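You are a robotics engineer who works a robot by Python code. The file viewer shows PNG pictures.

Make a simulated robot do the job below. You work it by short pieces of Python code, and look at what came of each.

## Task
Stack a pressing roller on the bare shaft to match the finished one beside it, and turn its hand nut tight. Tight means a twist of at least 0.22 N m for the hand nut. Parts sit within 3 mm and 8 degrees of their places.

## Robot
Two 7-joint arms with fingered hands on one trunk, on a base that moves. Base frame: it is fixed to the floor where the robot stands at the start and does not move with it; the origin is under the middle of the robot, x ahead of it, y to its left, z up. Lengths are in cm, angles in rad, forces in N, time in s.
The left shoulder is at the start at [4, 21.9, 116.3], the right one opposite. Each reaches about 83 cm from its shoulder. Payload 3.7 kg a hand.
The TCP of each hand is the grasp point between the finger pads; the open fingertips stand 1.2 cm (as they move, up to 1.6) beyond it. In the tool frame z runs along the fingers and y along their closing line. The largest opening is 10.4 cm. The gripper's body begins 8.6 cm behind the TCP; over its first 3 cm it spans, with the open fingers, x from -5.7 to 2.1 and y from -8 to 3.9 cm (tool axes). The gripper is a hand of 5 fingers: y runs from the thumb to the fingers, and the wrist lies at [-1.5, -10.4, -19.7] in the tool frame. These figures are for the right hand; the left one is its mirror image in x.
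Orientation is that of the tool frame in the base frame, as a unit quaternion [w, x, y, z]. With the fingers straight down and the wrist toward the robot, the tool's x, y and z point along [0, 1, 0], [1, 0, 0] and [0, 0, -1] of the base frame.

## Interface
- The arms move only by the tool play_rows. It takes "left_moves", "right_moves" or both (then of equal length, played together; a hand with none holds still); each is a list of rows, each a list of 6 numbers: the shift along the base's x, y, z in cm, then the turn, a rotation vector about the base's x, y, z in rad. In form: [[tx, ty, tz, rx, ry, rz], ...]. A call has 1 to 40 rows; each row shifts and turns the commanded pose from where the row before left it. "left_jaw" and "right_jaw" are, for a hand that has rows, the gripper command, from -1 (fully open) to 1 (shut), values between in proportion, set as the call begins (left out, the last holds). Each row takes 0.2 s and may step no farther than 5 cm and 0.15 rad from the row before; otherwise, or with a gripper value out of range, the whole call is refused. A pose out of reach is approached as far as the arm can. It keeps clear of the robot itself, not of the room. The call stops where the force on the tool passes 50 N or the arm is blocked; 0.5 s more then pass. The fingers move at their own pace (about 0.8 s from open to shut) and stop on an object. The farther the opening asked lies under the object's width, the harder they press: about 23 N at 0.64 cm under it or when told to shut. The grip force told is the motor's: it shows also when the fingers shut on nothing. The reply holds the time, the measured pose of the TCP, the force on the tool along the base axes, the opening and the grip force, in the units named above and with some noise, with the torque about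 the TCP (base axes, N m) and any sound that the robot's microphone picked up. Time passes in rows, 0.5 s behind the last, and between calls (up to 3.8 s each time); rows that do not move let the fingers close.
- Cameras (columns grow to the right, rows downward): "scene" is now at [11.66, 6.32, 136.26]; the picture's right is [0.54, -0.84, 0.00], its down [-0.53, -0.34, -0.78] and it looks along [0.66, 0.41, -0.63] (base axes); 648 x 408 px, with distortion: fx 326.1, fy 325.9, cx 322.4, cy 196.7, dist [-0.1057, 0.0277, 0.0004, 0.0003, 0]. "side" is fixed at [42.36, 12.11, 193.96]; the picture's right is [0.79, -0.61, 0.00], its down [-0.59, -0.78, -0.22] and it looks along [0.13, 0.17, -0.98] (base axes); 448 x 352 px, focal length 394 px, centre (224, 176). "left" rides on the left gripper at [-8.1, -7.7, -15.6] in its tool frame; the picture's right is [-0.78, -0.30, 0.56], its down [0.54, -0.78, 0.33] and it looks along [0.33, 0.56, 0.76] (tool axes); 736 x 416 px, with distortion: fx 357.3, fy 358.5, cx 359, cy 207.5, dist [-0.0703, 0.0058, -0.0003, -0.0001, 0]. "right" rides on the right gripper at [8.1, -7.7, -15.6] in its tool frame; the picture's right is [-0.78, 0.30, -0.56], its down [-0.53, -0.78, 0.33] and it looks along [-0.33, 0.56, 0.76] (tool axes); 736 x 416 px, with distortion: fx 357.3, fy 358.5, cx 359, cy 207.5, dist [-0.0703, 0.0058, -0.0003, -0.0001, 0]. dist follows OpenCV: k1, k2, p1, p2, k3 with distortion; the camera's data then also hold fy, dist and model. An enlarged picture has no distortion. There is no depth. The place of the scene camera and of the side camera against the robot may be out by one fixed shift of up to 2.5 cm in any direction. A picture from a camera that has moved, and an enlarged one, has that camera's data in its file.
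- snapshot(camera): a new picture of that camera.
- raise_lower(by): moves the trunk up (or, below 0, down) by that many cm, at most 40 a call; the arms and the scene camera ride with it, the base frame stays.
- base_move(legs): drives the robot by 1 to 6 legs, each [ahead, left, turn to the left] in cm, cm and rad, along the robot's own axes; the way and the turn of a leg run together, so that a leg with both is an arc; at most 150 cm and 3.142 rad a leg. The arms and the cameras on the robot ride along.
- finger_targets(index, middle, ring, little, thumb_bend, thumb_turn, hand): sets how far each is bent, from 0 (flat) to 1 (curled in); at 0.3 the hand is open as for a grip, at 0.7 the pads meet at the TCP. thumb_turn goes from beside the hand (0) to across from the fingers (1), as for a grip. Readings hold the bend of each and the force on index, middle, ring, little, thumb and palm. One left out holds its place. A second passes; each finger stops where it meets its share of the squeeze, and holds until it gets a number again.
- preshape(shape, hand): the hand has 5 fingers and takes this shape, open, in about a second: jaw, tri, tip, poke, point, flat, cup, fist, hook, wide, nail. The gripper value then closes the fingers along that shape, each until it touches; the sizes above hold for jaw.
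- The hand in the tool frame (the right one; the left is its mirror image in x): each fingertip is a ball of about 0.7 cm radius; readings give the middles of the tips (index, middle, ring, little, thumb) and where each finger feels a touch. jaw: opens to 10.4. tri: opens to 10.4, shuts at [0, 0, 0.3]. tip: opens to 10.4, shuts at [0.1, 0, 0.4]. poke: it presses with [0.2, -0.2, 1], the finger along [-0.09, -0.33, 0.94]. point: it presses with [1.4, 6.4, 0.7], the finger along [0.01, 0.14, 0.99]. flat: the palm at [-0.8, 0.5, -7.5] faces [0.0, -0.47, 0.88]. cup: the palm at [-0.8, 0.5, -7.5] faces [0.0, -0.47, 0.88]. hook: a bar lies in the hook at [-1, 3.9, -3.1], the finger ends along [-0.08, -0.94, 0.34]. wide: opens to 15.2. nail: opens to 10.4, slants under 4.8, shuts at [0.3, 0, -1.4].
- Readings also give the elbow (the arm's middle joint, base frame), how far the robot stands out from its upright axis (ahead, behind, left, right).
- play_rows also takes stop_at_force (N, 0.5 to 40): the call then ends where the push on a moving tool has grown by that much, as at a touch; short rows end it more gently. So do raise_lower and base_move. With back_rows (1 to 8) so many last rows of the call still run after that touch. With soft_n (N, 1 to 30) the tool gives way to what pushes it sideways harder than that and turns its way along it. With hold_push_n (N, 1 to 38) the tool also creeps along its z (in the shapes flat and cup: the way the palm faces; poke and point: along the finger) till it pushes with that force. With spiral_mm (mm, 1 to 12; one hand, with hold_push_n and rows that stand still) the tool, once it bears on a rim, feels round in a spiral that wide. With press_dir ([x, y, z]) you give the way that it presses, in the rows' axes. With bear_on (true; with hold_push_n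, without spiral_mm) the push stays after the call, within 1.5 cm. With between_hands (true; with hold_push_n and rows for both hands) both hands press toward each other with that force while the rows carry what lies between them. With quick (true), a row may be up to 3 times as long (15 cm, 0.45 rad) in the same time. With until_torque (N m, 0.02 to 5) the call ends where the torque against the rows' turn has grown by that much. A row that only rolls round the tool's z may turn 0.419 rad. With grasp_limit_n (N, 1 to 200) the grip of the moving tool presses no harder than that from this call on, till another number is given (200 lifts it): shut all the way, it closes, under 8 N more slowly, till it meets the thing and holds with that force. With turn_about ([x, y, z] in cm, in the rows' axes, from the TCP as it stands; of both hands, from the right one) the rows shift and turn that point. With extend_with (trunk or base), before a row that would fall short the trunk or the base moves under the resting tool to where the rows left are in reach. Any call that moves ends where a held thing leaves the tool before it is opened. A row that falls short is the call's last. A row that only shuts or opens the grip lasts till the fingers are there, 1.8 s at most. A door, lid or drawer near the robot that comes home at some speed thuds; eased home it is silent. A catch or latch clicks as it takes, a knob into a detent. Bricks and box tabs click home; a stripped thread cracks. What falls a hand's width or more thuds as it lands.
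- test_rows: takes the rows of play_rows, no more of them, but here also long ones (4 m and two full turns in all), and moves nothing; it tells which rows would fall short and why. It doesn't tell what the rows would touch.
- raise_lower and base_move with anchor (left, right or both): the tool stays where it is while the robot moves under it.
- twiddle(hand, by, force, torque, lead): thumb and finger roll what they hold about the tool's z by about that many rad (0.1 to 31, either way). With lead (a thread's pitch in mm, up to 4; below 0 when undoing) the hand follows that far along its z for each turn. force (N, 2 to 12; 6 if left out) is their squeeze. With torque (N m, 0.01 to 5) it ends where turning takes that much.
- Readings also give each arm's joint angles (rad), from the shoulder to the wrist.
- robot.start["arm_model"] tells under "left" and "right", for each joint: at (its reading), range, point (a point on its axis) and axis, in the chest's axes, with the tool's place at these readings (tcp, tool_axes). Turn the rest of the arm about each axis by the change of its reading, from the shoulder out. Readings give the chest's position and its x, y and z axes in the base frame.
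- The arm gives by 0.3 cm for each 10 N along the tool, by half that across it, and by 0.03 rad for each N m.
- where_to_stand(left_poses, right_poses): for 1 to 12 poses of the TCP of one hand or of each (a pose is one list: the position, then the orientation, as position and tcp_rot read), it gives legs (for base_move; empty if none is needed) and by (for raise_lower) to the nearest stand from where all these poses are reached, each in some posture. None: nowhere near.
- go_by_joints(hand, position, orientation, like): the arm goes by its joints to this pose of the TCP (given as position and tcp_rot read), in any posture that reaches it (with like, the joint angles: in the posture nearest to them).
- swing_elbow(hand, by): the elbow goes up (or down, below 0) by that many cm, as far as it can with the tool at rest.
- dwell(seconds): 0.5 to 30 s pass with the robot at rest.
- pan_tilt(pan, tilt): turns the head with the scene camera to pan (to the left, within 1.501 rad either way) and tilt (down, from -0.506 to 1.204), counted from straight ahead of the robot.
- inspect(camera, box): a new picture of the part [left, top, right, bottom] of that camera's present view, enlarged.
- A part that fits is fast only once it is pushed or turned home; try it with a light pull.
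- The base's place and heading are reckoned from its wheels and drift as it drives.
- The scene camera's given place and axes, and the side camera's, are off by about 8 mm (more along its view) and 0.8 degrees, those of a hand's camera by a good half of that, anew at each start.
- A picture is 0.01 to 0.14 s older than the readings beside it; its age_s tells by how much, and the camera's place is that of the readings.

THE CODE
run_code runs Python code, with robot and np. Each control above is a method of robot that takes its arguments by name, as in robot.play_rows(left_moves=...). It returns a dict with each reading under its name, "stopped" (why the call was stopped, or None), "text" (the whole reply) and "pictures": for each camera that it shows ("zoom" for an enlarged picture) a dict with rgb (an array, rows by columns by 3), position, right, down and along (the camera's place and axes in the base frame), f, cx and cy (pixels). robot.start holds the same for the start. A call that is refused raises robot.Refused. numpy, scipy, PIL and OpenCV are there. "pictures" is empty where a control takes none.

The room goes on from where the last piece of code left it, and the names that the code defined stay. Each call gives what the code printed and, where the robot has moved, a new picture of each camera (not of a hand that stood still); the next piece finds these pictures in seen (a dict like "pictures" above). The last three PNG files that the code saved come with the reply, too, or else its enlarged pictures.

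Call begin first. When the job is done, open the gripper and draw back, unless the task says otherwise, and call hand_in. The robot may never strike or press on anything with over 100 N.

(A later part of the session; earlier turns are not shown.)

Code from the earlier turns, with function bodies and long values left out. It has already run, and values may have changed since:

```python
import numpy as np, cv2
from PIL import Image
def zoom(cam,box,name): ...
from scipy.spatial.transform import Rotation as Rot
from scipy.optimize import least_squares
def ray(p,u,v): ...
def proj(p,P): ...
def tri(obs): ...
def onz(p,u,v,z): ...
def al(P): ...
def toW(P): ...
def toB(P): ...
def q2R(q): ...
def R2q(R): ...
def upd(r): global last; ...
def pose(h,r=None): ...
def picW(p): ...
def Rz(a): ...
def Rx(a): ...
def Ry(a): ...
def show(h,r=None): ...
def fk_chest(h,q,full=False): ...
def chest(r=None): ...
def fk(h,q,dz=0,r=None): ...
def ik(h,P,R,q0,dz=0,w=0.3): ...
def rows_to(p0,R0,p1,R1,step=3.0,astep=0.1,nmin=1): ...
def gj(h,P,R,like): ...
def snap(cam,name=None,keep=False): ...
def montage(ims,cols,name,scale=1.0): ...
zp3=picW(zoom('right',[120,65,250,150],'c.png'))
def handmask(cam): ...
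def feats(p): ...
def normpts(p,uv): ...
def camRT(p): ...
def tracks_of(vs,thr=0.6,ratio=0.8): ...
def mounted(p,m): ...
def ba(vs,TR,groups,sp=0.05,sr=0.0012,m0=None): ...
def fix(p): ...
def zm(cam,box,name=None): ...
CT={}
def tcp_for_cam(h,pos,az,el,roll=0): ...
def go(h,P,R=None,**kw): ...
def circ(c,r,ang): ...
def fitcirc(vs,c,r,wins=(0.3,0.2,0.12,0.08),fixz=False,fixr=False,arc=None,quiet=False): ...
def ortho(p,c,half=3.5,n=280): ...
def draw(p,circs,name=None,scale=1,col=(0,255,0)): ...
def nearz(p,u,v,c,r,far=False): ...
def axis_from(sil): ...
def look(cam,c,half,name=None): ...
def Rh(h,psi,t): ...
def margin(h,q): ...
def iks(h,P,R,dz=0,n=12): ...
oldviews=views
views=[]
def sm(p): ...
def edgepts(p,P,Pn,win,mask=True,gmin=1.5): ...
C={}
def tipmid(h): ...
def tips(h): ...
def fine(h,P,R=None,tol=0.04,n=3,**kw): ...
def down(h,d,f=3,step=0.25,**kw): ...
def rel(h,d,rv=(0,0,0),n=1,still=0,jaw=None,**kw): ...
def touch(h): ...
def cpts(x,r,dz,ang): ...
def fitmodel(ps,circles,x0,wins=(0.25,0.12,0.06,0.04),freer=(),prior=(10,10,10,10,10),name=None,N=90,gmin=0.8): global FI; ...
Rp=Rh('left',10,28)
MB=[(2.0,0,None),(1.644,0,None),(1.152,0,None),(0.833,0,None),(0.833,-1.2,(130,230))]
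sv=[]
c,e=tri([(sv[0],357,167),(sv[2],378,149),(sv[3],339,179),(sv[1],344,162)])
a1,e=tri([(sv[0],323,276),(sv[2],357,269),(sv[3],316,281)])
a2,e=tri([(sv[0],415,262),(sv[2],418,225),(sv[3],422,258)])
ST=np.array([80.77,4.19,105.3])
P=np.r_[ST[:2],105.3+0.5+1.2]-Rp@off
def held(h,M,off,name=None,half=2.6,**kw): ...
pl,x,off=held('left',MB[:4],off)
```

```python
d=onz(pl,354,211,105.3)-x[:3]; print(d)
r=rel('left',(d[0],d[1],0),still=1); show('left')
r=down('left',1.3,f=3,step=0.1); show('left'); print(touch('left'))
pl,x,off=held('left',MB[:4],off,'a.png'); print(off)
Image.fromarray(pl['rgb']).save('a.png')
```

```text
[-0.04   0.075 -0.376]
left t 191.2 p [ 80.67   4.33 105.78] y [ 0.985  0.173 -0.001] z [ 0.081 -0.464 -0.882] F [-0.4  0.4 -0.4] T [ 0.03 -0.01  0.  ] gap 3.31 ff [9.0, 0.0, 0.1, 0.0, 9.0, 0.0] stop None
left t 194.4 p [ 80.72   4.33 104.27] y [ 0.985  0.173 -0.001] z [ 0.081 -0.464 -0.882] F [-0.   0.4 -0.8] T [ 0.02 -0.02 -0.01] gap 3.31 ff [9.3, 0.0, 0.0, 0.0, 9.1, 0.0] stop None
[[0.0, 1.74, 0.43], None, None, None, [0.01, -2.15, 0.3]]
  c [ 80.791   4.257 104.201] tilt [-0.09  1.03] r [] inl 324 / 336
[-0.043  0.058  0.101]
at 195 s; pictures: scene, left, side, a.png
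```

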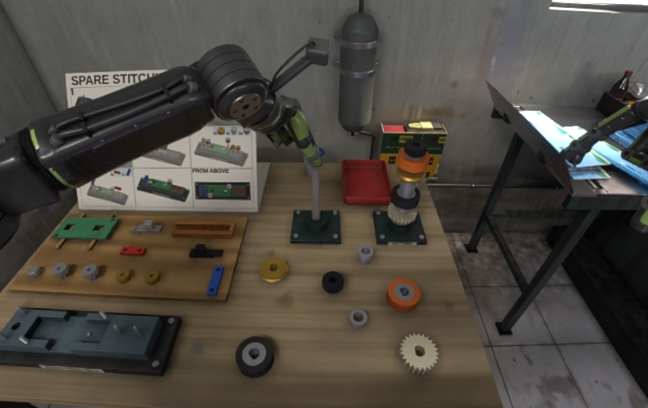

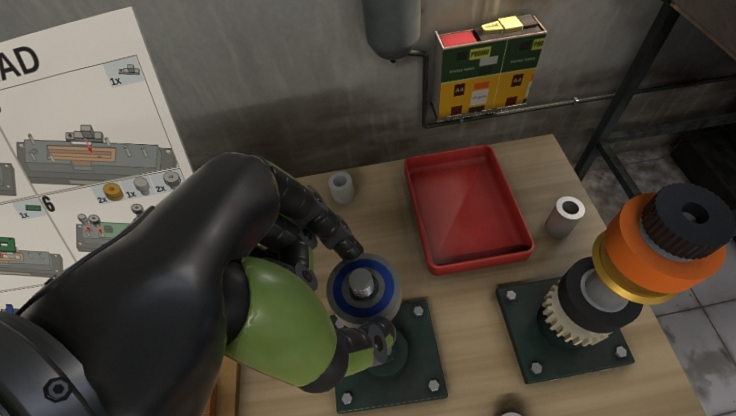

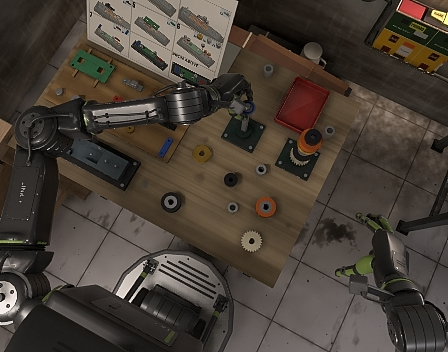

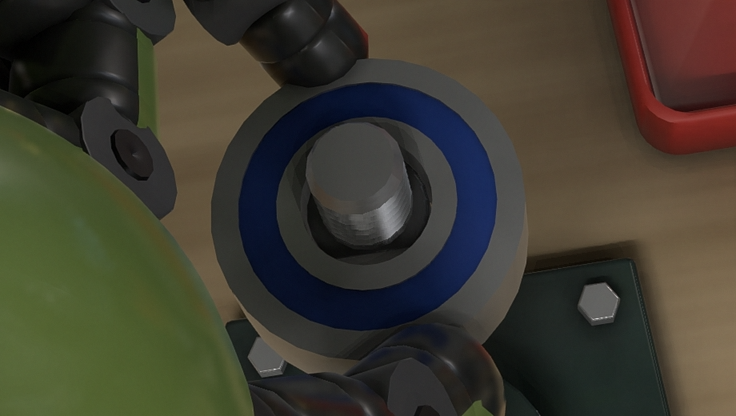

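```python
r=down('left',4,f=4,step=0.3); show('left'); print(touch('left'))
if not r['stopped']:
    r=down('left',4,f=4,step=0.3); show('left'); print(touch('left'))
look('right',pose('left')[0]+[0,3,5],10,'a.png'); look('left',pose('left')[0]+[0,0,2],5,'b.png'); print(toW(r['left_elbow']))
```

```text
left t 200.7 p [ 80.78   4.38 100.38] y [ 0.985  0.173 -0.001] z [ 0.081 -0.464 -0.882] F [ 0.4 -0.2 -0.6] T [-0.   -0.01  0.01] gap 3.31 ff [9.0, 0.1, 0.1, 0.1, 9.0, 0.1] stop None
[[-0.01, 1.77, 0.39], None, None, None, [-0.1, -2.09, 0.34]]
left t 204.0 p [80.75  4.32 96.54] y [0.985 0.172 0.002] z [ 0.082 -0.463 -0.882] F [ 0.9  0.2 -0.4] T [ 0.   -0.02  0.  ] gap 3.33 ff [9.4, 0.0, 0.1, 0.0, 8.5, 0.0] stop None
[[-0.04, 1.76, 0.49], None, None, None, [0.0, -2.13, 0.33]]
[ 51.344  37.112 112.4  ]
at 205 s; pictures: scene, left, side, a.png, b.png
```

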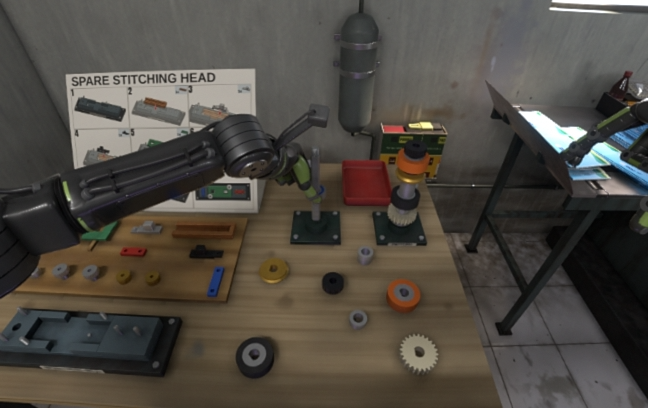

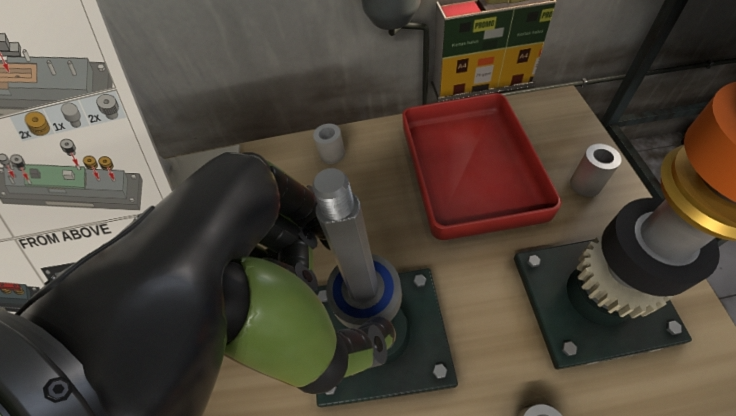

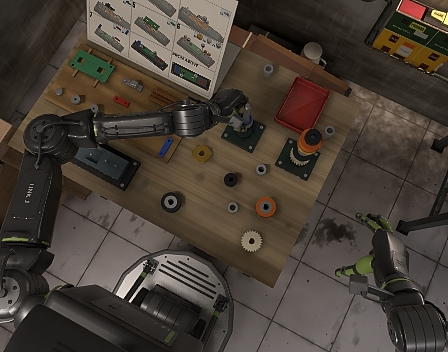

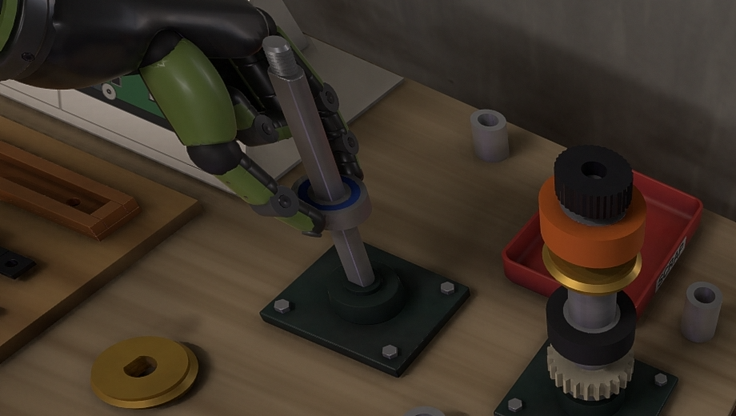

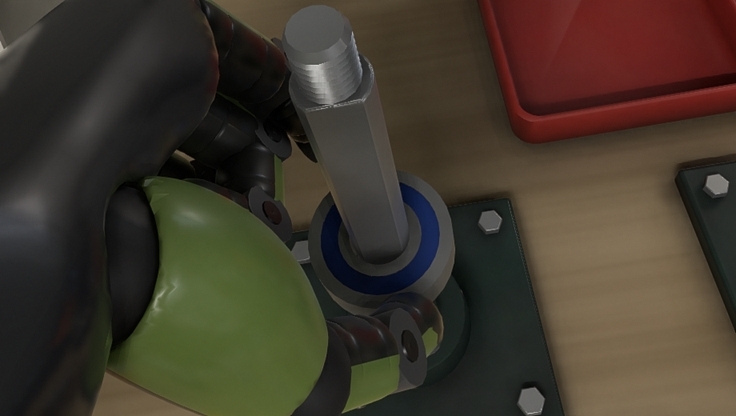

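```python
r=down('left',5,f=4,step=0.3); show('left'); print(touch('left'))
if not r['stopped']:
    r=down('left',2.2,f=3.5,step=0.12); show('left'); print(touch('left'))
look('right',pose('left')[0]+[0,3,5],11,'a.png'); look('scene',pose('left')[0]+[0,3,4],10,'b.png'); print(toW(r['left_elbow']))
```

```text
left t 210.7 p [80.61  4.36 91.64] y [ 0.985  0.173 -0.001] z [ 0.081 -0.464 -0.882] F [ 0.2 -1.7 -0.9] T [ 0.01 -0.    0.  ] gap 3.43 ff [9.4, 0.1, 0.1, 0.0, 9.3, 0.0] stop None
[[0.12, 1.82, 0.43], None, None, None, [-0.03, -1.98, 0.16]]
left t 214.2 p [80.71  4.57 90.22] y [0.985 0.172 0.002] z [ 0.082 -0.463 -0.882] F [ 0.8 -1.6  1.3] T [-0.04 -0.02  0.02] gap 3.45 ff [9.9, 0.1, 0.0, 0.0, 9.2, 0.0] stop stopped in row 14 (left hand): the force on the tool changed by as much as was asked; the commanded pose now lies on the row's line, as far along as the tool got
[[0.12, 1.68, 0.44], None, None, None, [0.0, -2.1, 0.19]]
[ 51.294  36.847 109.13 ]
at 215 s; pictures: scene, left, side, a.png, b.png
```

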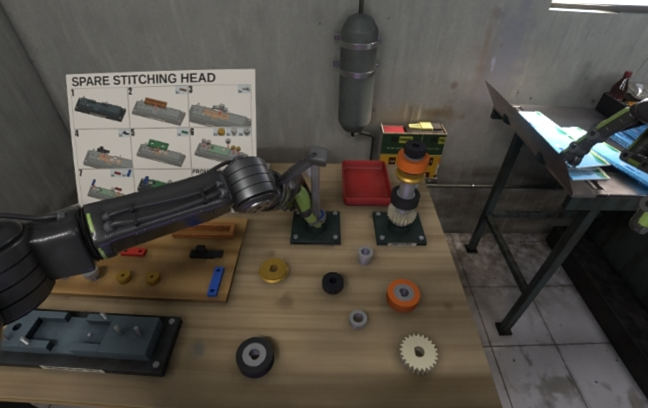

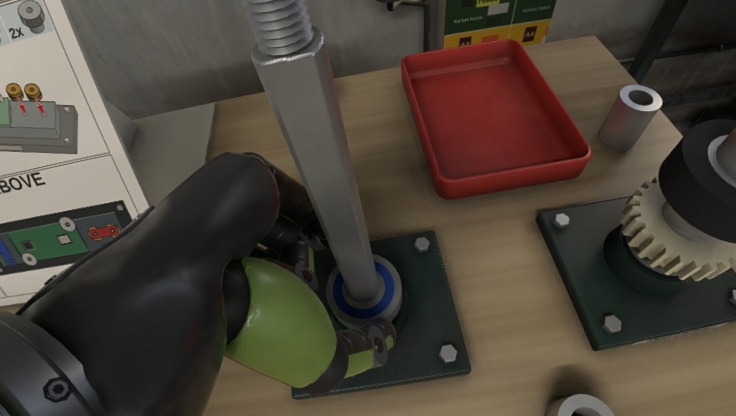

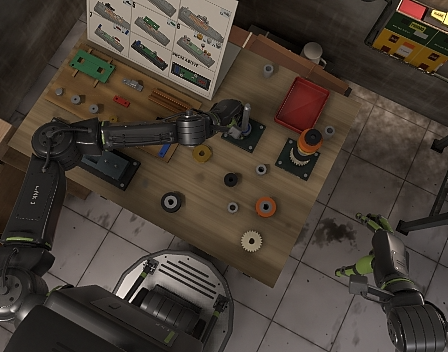

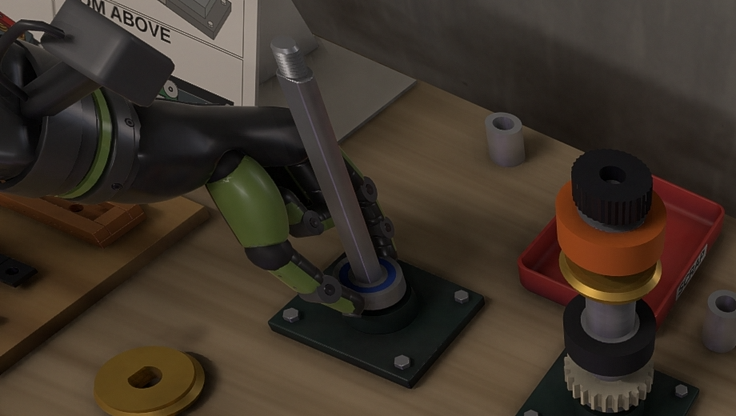

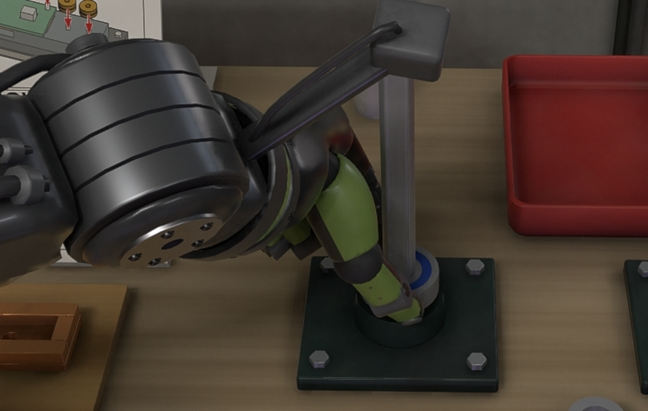

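```python
r=rel('left',(0,0,0),jaw=-0.25,still=3); show('left')
r=rel('left',(0,0.3,3),n=4,stop_at_force=6); 
r=rel('left',(0,0.3,16),n=10); show('left')
zb=look('right',[80.77,4.2,89],4,'b.png')
r=go('left',(66,2,110),Rh('left',-25,28))
g=C['gear']; Rg=Rh('left',-75,28)
r=go('left',(g[0],g[1],100),Rg,jaw=-0.55)
r=go('left',(g[0],g[1],91),Rg,step=2,still=2); show('left'); print(toW(r['left_elbow']),r['left_joint angles'])
pg=look('left',g[:3],3.3)
x=fitmodel([pg],[(0.833,0,(150,390,'abs'))],g[:3],wins=(0.2,0.1,0.05),prior=(10,10,1e-4,1e-4,1e-4),name='a.png')
Image.fromarray(ortho(pg,x[:3],3.0,720)).save('c.png')
```

```text
left t 218.9 p [80.67  4.38 90.26] y [ 0.985  0.173 -0.001] z [ 0.081 -0.464 -0.882] F [-0.6 -0.1 -0.8] T [0.   0.03 0.02] gap 6.5 ff [0.0, 0.1, 0.0, 0.0, 0.1, 0.0] stop None
left t 223.7 p [ 80.57   4.96 109.15] y [ 0.985  0.173 -0.001] z [ 0.081 -0.464 -0.882] F [0.6 0.6 0.7] T [ 0.02 -0.03  0.  ] gap 6.5 ff [0.0, 0.0, 0.0, 0.0, 0.1, 0.0] stop None
left t 230.4 p [ 54.42 -11.36  90.77] y [ 0.261 -0.965 -0.005] z [-0.453 -0.118 -0.884] F [-0.1 -0.7  0.1] T [-0.03 -0.01  0.02] gap 8.29 ff [0.0, 0.0, 0.1, 0.0, 0.0, 0.0] stop None
[ 51.917  29.194 105.64 ] [1.204, 0.202, -1.375, 1.553, 1.667, -1.023, 0.047]
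  c [ 54.056 -11.389  87.382] tilt [0. 0.] r [] inl 60 / 60
at 231 s; pictures: scene, left, side, b.png, a.png, c.png
```

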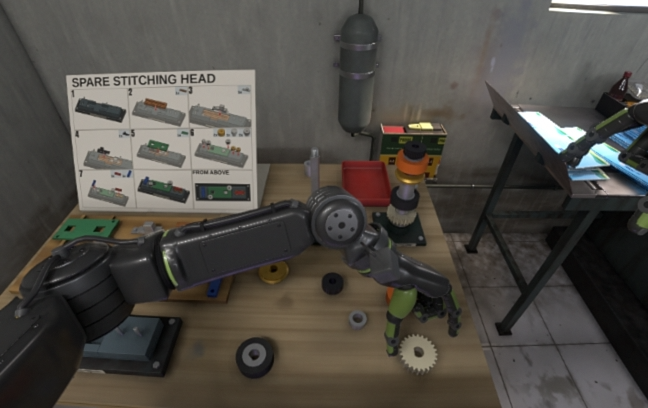

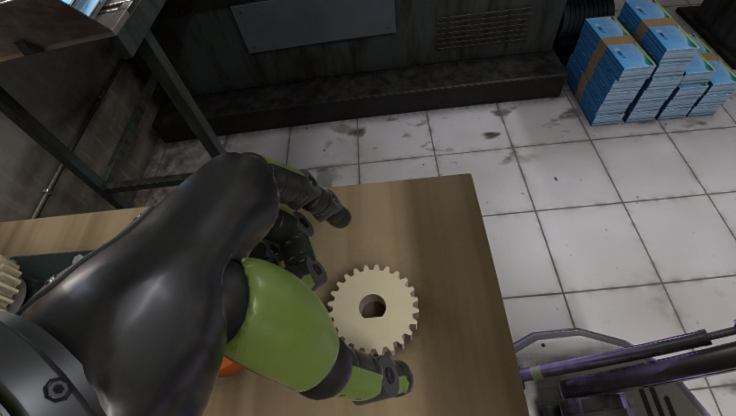

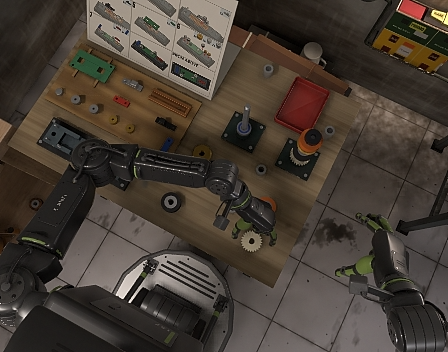

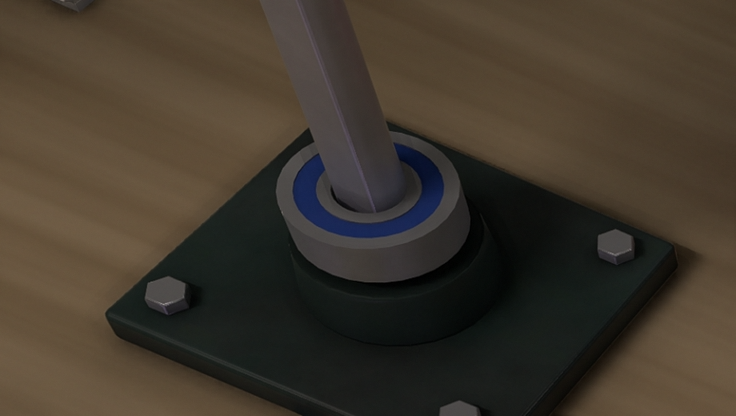

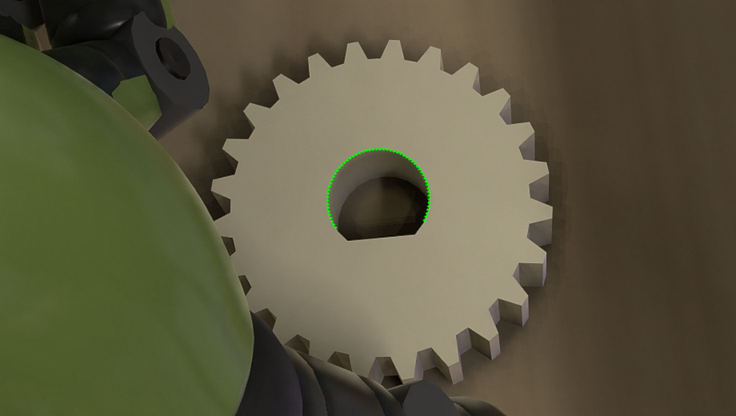

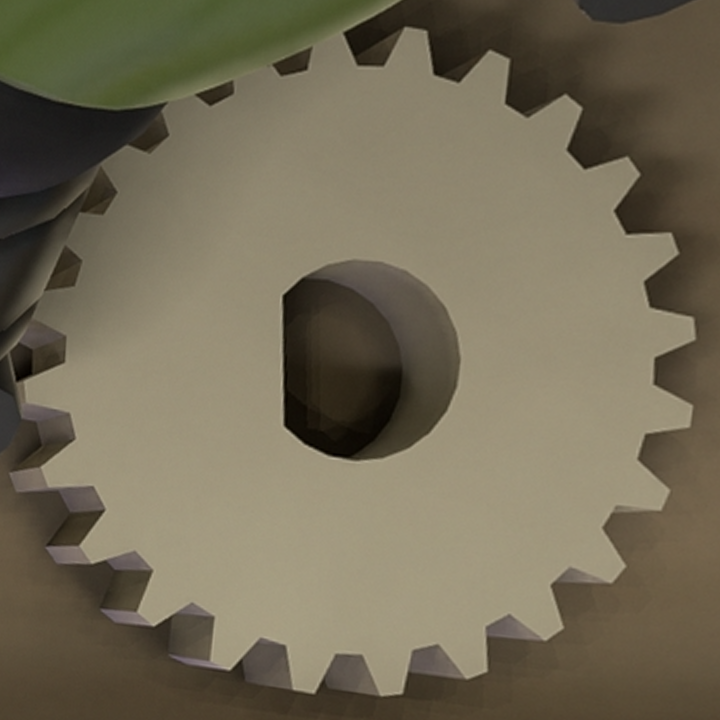

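```python
allv=[v for v in views+oldviews]
for h in ('left','right'):
    ts_=[];Rs_=[]
    for v in allv:
        if v['cam']==h:
            R,t=camRT(v); P,Rt=v['tcp']; ts_.append((t-P)@Rt); Rs_.append(Rt.T@R)
    print(h,np.mean(ts_,0),np.std(ts_,0)); CT[h]=(Rot.from_matrix(np.array(Rs_)).mean().as_matrix(),np.array([8.1*(1 if h=='right' else -1),-7.7,-15.6]))
def anchor(p):
    h=p['cam']
    if h not in CT: return p
    P,Rt=pose(h); R=Rt@CT[h][0]; q=dict(p); q['right'],q['down'],q['along'],q['position']=R[:,0],R[:,1],R[:,2],P+Rt@CT[h][1]; q['tcp']=(P,Rt); return q
def zm(cam,box,name=None):
    r=robot.inspect(camera=cam,box=[int(round(b)) for b in box]); p=picW(r['pictures']['zoom']); p['cam']=cam
    if name: Image.fromarray(p['rgb']).save(name)
    return fix(anchor(p))
def fitflat(p,x,az,d=0.63,hw=0.42):
    R=Rot.from_rotvec([x[3],x[4],0]).as_matrix()
    for w in (0.15,0.06,0.03):
        n=np.array([np.cos(np.radians(az)),np.sin(np.radians(az)),0]); t=np.array([-n[1],n[0],0]); s=np.linspace(-hw,hw,30)
        P=x[:3]+(n*d+s[:,None]*t)@R.T; sc=p['f']/np.linalg.norm(p['position']-x[:3])
        uv,_,ok=edgepts(p,P,P+0.01*R@t,max(1.5,w*sc),gmin=0.6)
        Q=[]
        for u,v in uv[ok]:
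            o,dd=ray(p,u,v); Q.append((o+dd*((x[:3]-o)@R[:,2])/(dd@R[:,2])-x[:3])@R)
        Q=np.array(Q); s_=least_squares(lambda y:Q[:,0]*np.cos(y[0])+Q[:,1]*np.sin(y[0])-y[1],[np.radians(az),d],loss='cauchy',f_scale=0.01)
        az,d=np.degrees(s_.x[0]),s_.x[1]
    print('  flat az %.2f d %.3f n %d med %.4f'%(az,d,ok.sum(),np.median(abs(s_.fun)))); return az
Rg=Rh('left',-77,28)
r=go('left',np.array([54.15,-11.35,89.2])-Rg@[0,0,0.37],Rg,step=1,still=2,jaw=-0.45); show('left')
pg=look('left',g[:3],3.3)
x=fitmodel([pg],[(0.833,0,(150,390,'abs'))],[54.15,-11.35,87.4],wins=(0.2,0.1,0.05),prior=(10,10,1e-4,1e-4,1e-4)); fitflat(pg,x,90)
def descend_to(h,c,R,zt,mid=(0,0,0.37)):
    P=np.array([c[0],c[1],zt])-R@np.array(mid)
    r=go(h,P,R,step=0.4,stop_at_force=4,still=1); show(h); print(tips(h)[[0,4]],touch(h)); return r
r=descend_to('left',x,Rg,86.98)
pg=look('left',g[:3],3.6,'a.png')
x=fitmodel([pg],[(0.833,0,(150,390,'abs'))],[54.15,-11.35,87.4],wins=(0.2,0.1,0.05),prior=(10,10,1e-4,1e-4,1e-4)); P,R=pose('left'); print((x[:3]-P)@R)
```

```text
left [ -8.203  -7.737 -15.56 ] [0.09  0.055 0.099]
right [  8.167  -7.752 -15.542] [0.094 0.1   0.06 ]
left t 233.9 p [ 54.2  -11.37  89.68] y [ 0.219 -0.976  0.003] z [-0.458 -0.105 -0.883] F [-0.9 -0.3  1.2] T [-0.03 -0.01 -0.01] gap 7.8 ff [0.0, 0.1, 0.0, 0.1, 0.1, 0.0] stop None
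  c [ 54.195 -11.366  87.4  ] tilt [0. 0.] r [] inl 60 / 60
  flat az 90.76 d 0.636 n 30 med 0.0004
left t 236.2 p [ 54.22 -11.41  87.4 ] y [ 0.227 -0.974  0.001] z [-0.457 -0.107 -0.883] F [ 0.1 -1.2 -0.1] T [-0.01 -0.02  0.01] gap 7.83 ff [0.0, 0.1, 0.0, 0.1, 0.0, 0.1] stop None
[[ 55.048 -15.718  87.033]
 [ 53.041  -6.913  87.126]] None
  c [ 54.122 -11.557  87.4  ] tilt [0. 0.] r [] inl 60 / 60
[-0.117  0.118  0.062]
at 237 s; pictures: scene, left, side, a.png
```

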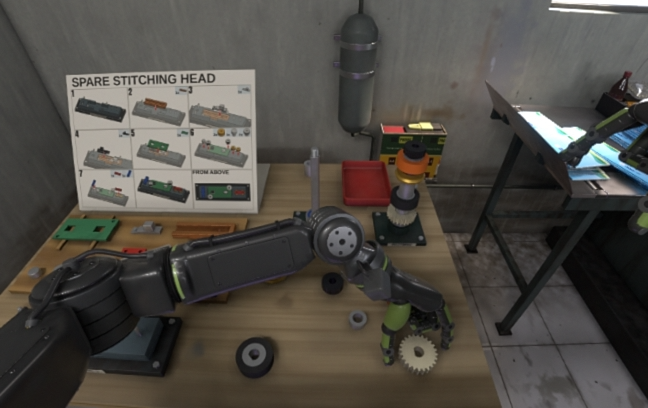

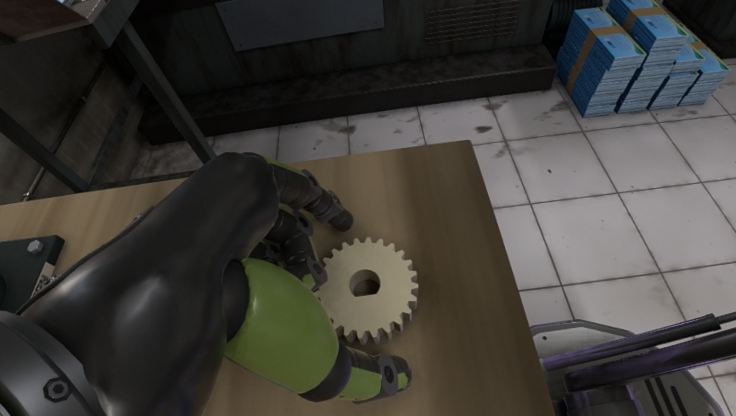

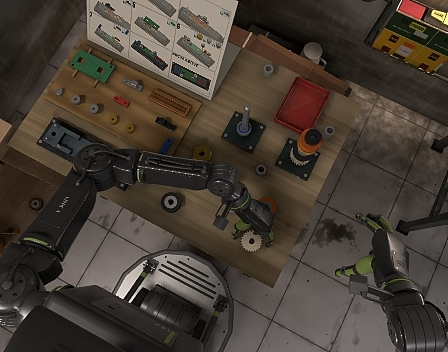

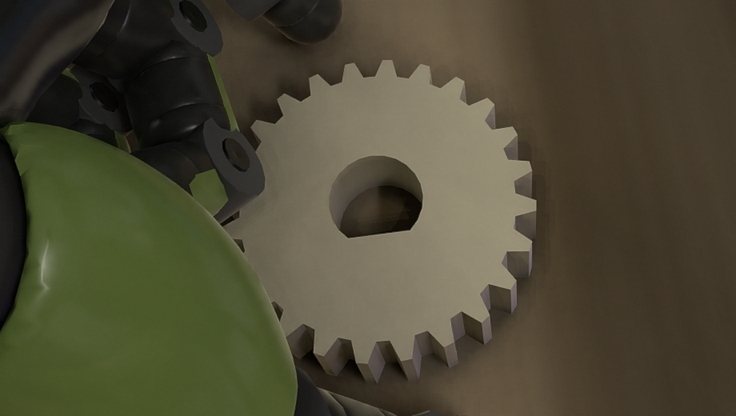

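```python
CT['left']=(CT['left'][0],np.array([-8.15,-7.74,-15.56])); CT['right']=(CT['right'][0],np.array([8.15,-7.74,-15.56]))
r=rel('left',(0,0,-0.08),jaw=-0.25,still=2); show('left')
r=rel('left',(0,0,0),jaw=1,still=6,grasp_limit_n=10); show('left'); print(r['left_fingertips'],touch('left'),r['left_gripper_force'])
r=rel('left',(0,0,3),n=5,still=1); show('left'); print(r['left_fingertips'],touch('left'))
MG=[(0.833,0,(150,390,'abs')),(0.833,-1.4,(135,225))]
pl,x,off=held('left',MG,np.array([-0.1,0,0.05]),'a.png',half=3.3); print(off); fitflat(pl,x,90)
look('right',pose('left')[0],5,'b.png');
```

```text
left t 240.4 p [ 54.27 -11.25  87.15] y [ 0.227 -0.974  0.001] z [-0.457 -0.107 -0.883] F [-0.1  0.5  0.7] T [0.06 0.03 0.  ] gap 6.64 ff [0.1, 0.0, 0.1, 0.1, 0.3, 0.0] stop None
left t 242.9 p [ 54.27 -11.25  87.16] y [ 0.227 -0.974  0.001] z [-0.457 -0.107 -0.883] F [-0.3  1.5 -0.6] T [-0.   -0.01  0.02] gap 4.75 ff [9.5, 0.0, 0.0, 0.0, 10.0, 0.0] stop None
[[-0.05, 2.98, 0.35], [0.78, -0.34, -5.84], [2.48, -0.61, -6.55], [3.75, -0.45, -7.04], [-0.15, -3.36, 0.36]] [[-0.01, 2.6, 0.43], None, None, None, [0.01, -2.91, 0.31]] 9.5
left t 244.4 p [ 54.35 -11.04  90.2 ] y [ 0.229 -0.973  0.003] z [-0.455 -0.11  -0.884] F [-0.2  0.2 -0.7] T [-0.    0.02 -0.02] gap 4.75 ff [9.4, 0.1, 0.0, 0.1, 9.6, 0.1] stop None
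[[-0.05, 2.98, 0.35], [0.78, -0.34, -5.84], [2.48, -0.61, -6.55], [3.75, -0.46, -7.11], [-0.15, -3.36, 0.36]] [[0.07, 2.62, 0.35], None, None, None, [0.0, -2.72, 0.33]]
  c [ 54.145 -11.114  90.267] tilt [ 0.21 -0.23] r [] inl 78 / 80
[-0.222  0.027  0.042]
  flat az 90.12 d 0.638 n 30 med 0.0003
at 246 s; pictures: scene, left, side, a.png, b.png
```

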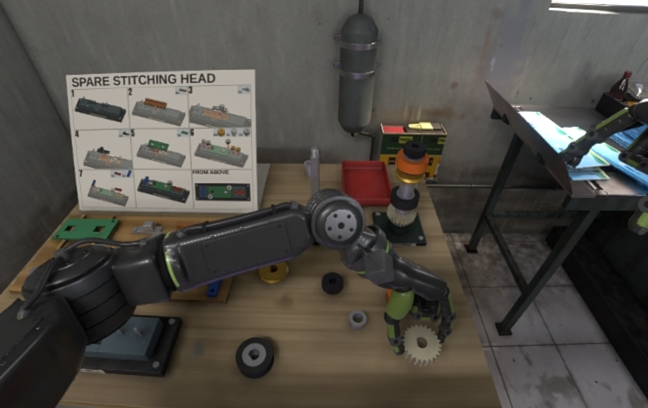

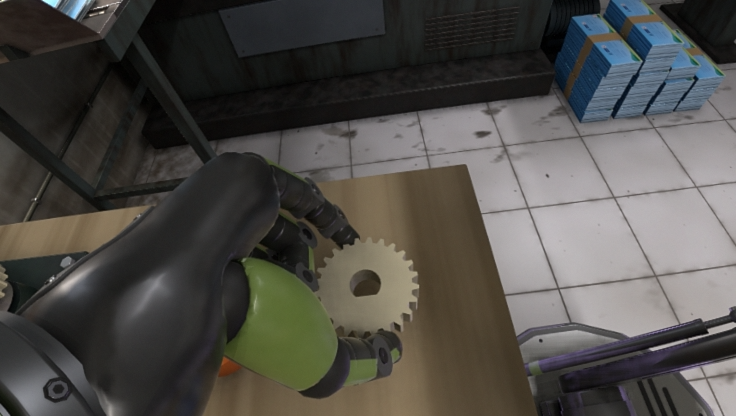

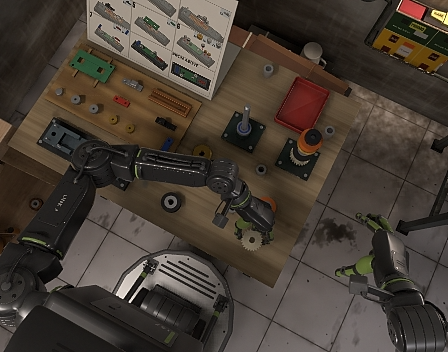

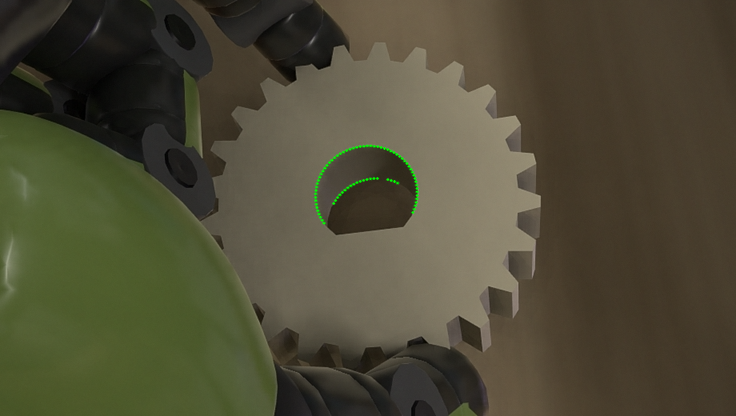

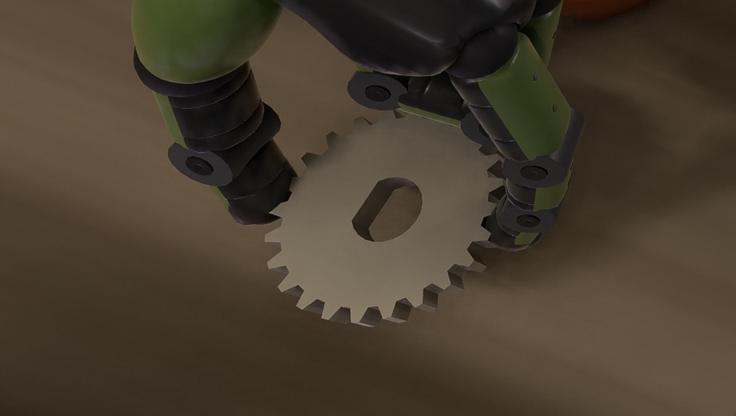

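```python
r=go('left',(54,-6,103),Rh('left',-65,28))
r=go('left',(66,4,111),Rh('left',0,28),astep=0.08)
Rp=Rh('left',-77+89,28)
r=go('left',np.r_[ST[:2],110]-Rp@off,Rp,step=2,still=1)
P=np.r_[ST[:2],105.3+0.4+1.4]-Rp@off
r=go('left',P,Rp,step=1,still=2); show('left')
MG=[(0.833,0,(-125,125,'abs')),(0.833,-1.4,(135,225))]
pl,x,off=held('left',MG,off,half=2.0); print(off); az=fitflat(pl,x,179)
draw(pl,[np.r_[x[:2],105.2,0.6]],'a.png');
```

```text
left t 255.8 p [ 80.7    4.38 107.22] y [0.978 0.211 0.001] z [ 0.099 -0.456 -0.885] F [ 0.3  0.5 -1.2] T [ 0.03 -0.01  0.01] gap 4.73 ff [9.5, 0.1, 0.0, 0.0, 9.5, 0.0] stop None
  c [ 80.766   4.176 107.31 ] tilt [0.44 0.33] r [] inl 78 / 82
[-0.234  0.02   0.022]
  flat az 179.12 d 0.636 n 30 med 0.0000
at 256 s; pictures: scene, left, side, a.png
```

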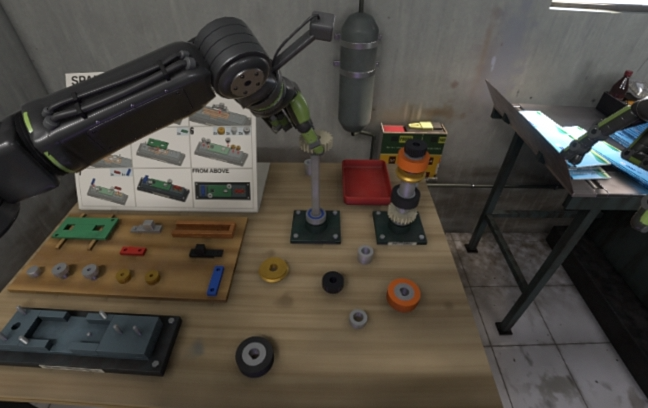

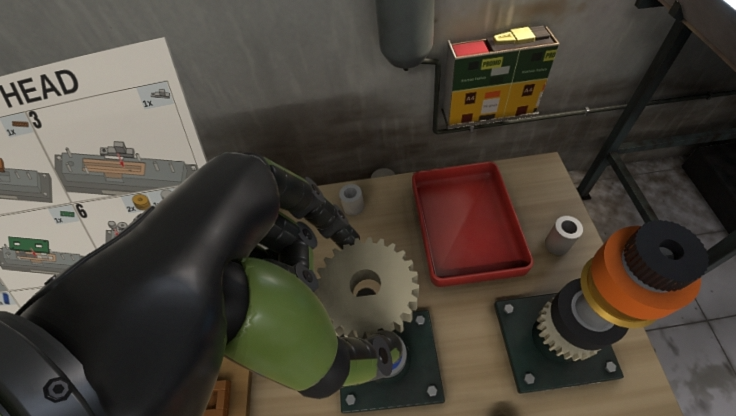

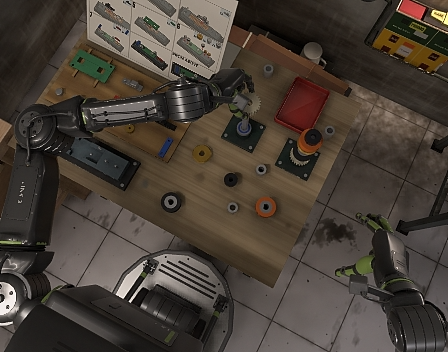

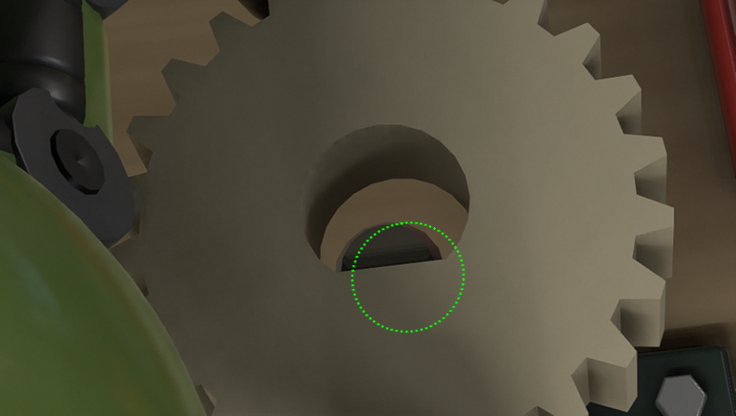

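```python
def stud(p,guess,z=105.2,arc=(115,245),w=(0.25,0.1,0.04)):
    xs=fitmodel([p],[(0.6,0,arc)],np.r_[guess[:2],z],wins=w,prior=(10,10,1e-4,1e-4,1e-4),N=160); return xs
xs=stud(pl,x[:2]+[0,0.15]); d=xs[:2]-x[:2]; print(d)
r=rel('left',(d[0]-0.08,d[1],0),still=1); show('left')
r=down('left',1.4,f=3,step=0.12); show('left'); print(touch('left'))
pl,x,off2=held('left',MG[:1],off,half=2.0,prior=(10,10,0.01,1e-4,1e-4)); print(off2)
xs=stud(pl,x[:2]+[0.08,0],w=(0.15,0.08,0.04)); print(xs[:2]-x[:2]); Image.fromarray(FI[0]).save('a.png')
```

```text
c [ 80.78    4.344 105.2  ] tilt [ 0. -0.] r [] inl 45 / 57
[0.014 0.168]
left t 258.9 p [ 80.72   4.38 107.26] y [0.978 0.211 0.001] z [ 0.099 -0.456 -0.885] F [-0.1 -0.6 -0.2] T [-0.03  0.   -0.02] gap 4.73 ff [9.5, 0.1, 0.1, 0.0, 9.6, 0.0] stop None
left t 261.8 p [ 80.56   4.57 105.66] y [0.978 0.211 0.001] z [ 0.099 -0.456 -0.885] F [-0.5 -0.4 -0.6] T [-0.   -0.03  0.03] gap 4.73 ff [9.5, 0.1, 0.0, 0.0, 9.5, 0.0] stop None
[[0.03, 2.63, 0.45], None, None, None, [-0.04, -2.77, 0.3]]
  c [ 80.61    4.366 105.746] tilt [0. 0.] r [] inl 61 / 62
[-0.23   0.005  0.024]
  c [ 80.805   4.277 105.2  ] tilt [-0.  0.] r [] inl 57 / 57
[ 0.195 -0.089]
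at 262 s; pictures: scene, left, side, a.png
```

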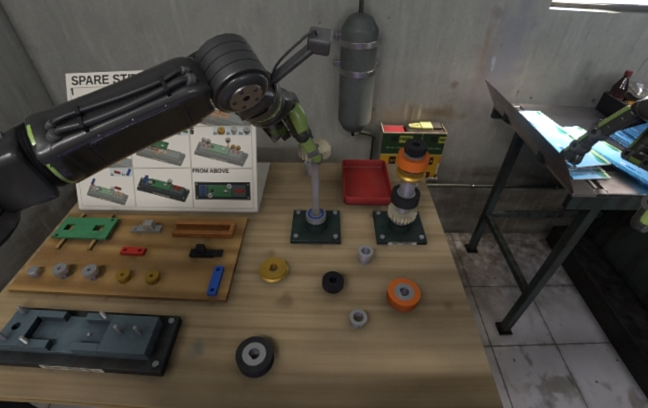

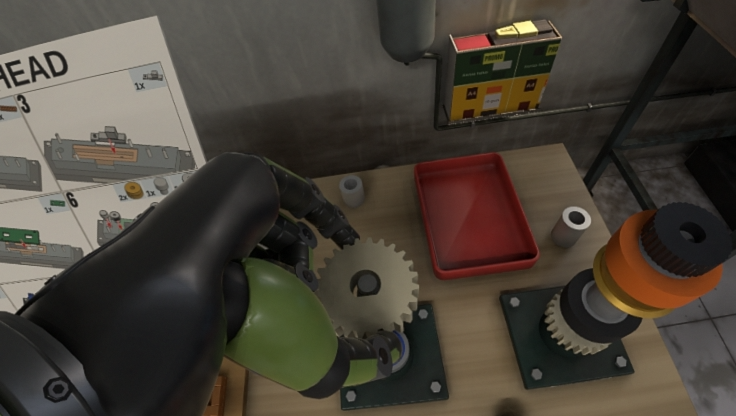

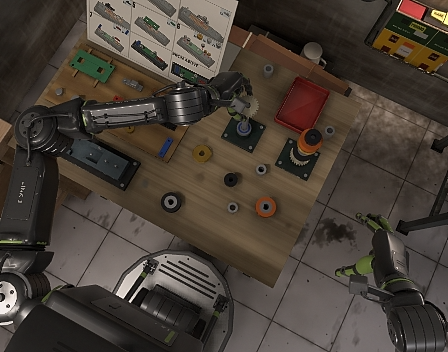

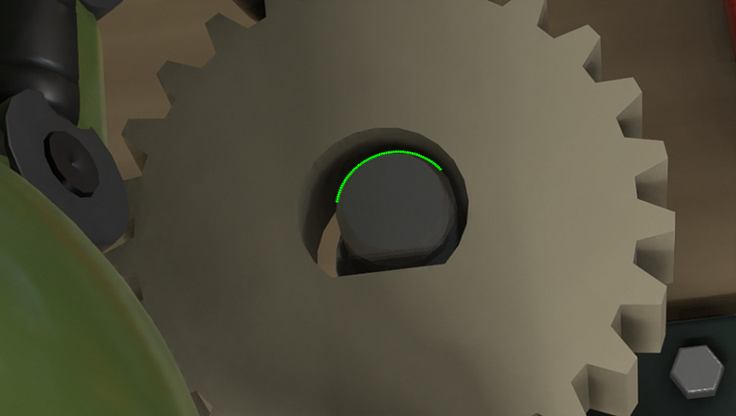

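```python
def relmeas(M,off,name=None,g=(0,0),half=2.0):
    pl,x,o=held('left',M,off,half=half,prior=(10,10,0.01,1e-4,1e-4),wins=(0.15,0.08,0.04))
    xs=stud(pl,x[:2]+g,w=(0.15,0.08,0.04)); d=xs[:2]-x[:2]; print('  stud-hole',d)
    if name: Image.fromarray(FI[0]).save(name)
    return d,x,pl
r=rel('left',(0.15,-0.08,-0.2),still=2); show('left')
d,x,pl=relmeas(MG[:1],off,'a.png')
if np.linalg.norm(d)>0.05:
    r=rel('left',(d[0]*0.7,d[1],0),still=2); show('left'); d,x,pl=relmeas(MG[:1],off,'a.png')
r=down('left',1.2,f=3,step=0.08); show('left'); print(touch('left'))
d,x,pl=relmeas(MG[:1],off,'b.png')
```

```text
left t 264.9 p [ 80.76   4.59 105.45] y [0.978 0.211 0.001] z [ 0.099 -0.456 -0.885] F [-0.5  0.8 -0.1] T [0.03 0.03 0.03] gap 4.72 ff [9.3, 0.0, 0.0, 0.0, 9.8, 0.0] stop None
  c [ 80.79    4.381 105.537] tilt [0. 0.] r [] inl 62 / 62
  c [ 80.766   4.379 105.2  ] tilt [-0. -0.] r [] inl 57 / 57
  stud-hole [-0.024 -0.002]
left t 269.0 p [ 80.84   4.51 104.37] y [0.978 0.211 0.001] z [ 0.099 -0.456 -0.885] F [-1.1 -0.4  0.6] T [0.01 0.02 0.  ] gap 4.7 ff [9.1, 0.0, 0.0, 0.1, 10.2, 0.0] stop None
[[-0.02, 2.47, 0.41], None, None, None, [-0.09, -2.89, 0.32]]
  c [ 80.806   4.293 104.459] tilt [ 0. -0.] r [] inl 36 / 49
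  c [ 80.859   4.347 105.2  ] tilt [-0. -0.] r [] inl 57 / 57
  stud-hole [0.053 0.055]
at 269 s; pictures: scene, left, side, a.png, b.png
```

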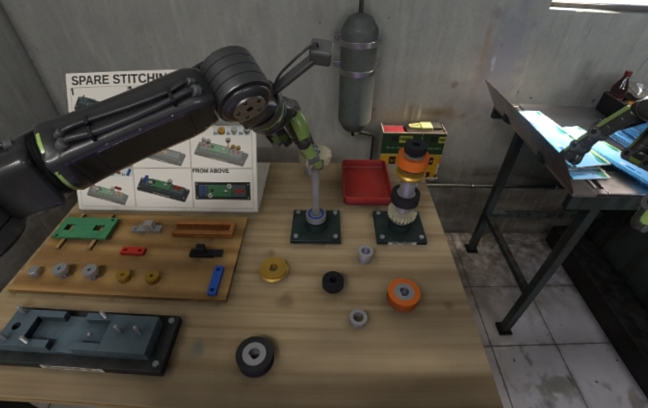

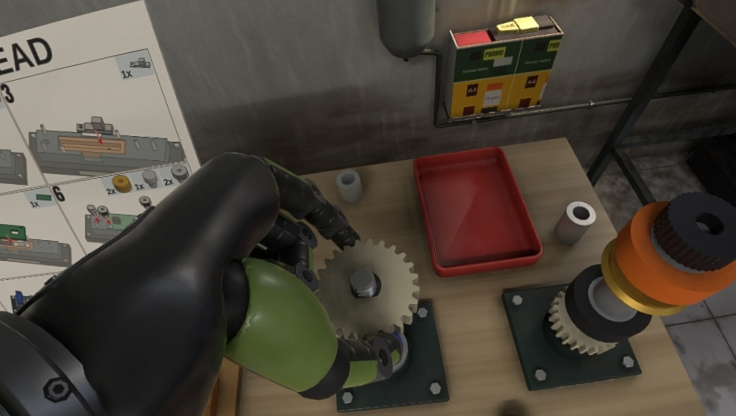

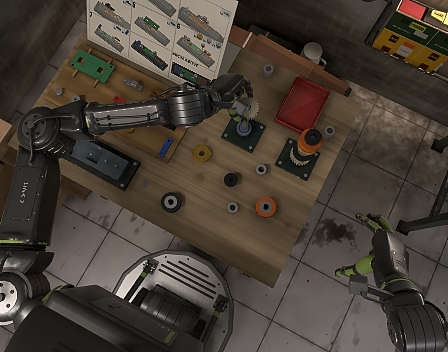

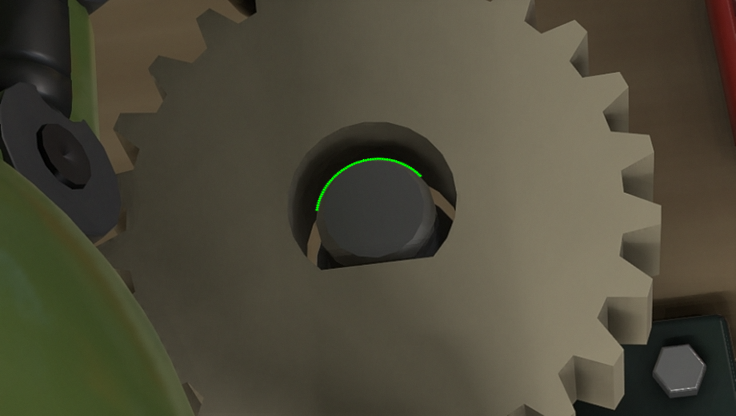

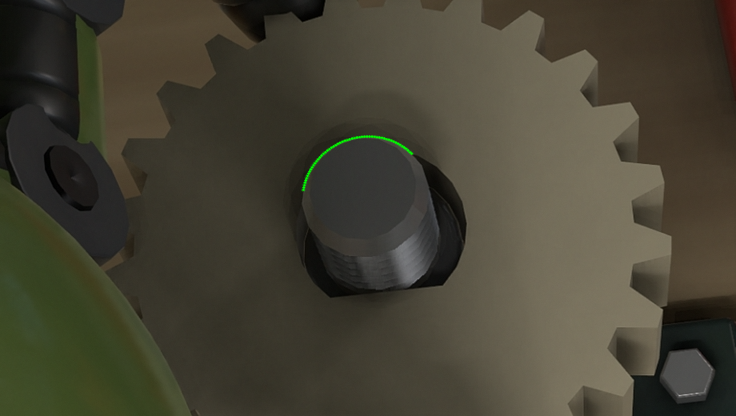

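```python
def slide(h,ztop_stop,f=4):
    while pose(h)[0][2]>ztop_stop+0.3:
        d=min(4.2,pose(h)[0][2]-ztop_stop); r=down(h,d,f=f,step=0.3); show(h)
        if r['stopped']: return r
    r=down(h,2.0,f=3.5,step=0.1); show(h); return r
r=rel('left',(-0.05,0,0))
r=slide('left',92.3); print(touch('left'))
look('right',[80.77,4.2,91],5,'a.png');
```

```text
left t 275.8 p [80.83  4.48 99.99] y [0.978 0.211 0.001] z [ 0.099 -0.456 -0.885] F [-1.2 -0.1 -0.3] T [ 0.01  0.03 -0.01] gap 4.69 ff [9.6, 0.0, 0.0, 0.0, 9.4, 0.1] stop None
left t 279.8 p [80.81  4.39 95.9 ] y [0.978 0.211 0.001] z [ 0.099 -0.456 -0.885] F [ 0.7  0.5 -0.6] T [ 0.   -0.01  0.01] gap 4.68 ff [9.8, 0.0, 0.0, 0.0, 9.7, 0.0] stop None
left t 283.0 p [80.72  4.42 92.37] y [0.978 0.211 0.001] z [ 0.099 -0.456 -0.885] F [ 0.9  0.5 -0.4] T [ 0.    0.   -0.02] gap 4.68 ff [9.6, 0.0, 0.1, 0.0, 9.6, 0.0] stop None
left t 285.9 p [80.73  4.52 91.42] y [0.977 0.211 0.003] z [ 0.101 -0.455 -0.885] F [ 1.3 -0.4  1.6] T [ 0.   -0.01  0.  ] gap 4.67 ff [9.6, 0.0, 0.1, 0.0, 9.6, 0.1] stop stopped in row 12 (left hand): the force on the tool changed by as much as was asked; the commanded pose now lies on the row's line, as far along as the tool got
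[[-0.05, 2.51, 0.4], None, None, None, [-0.09, -2.93, 0.27]]
at 286 s; pictures: scene, left, side, a.png
```

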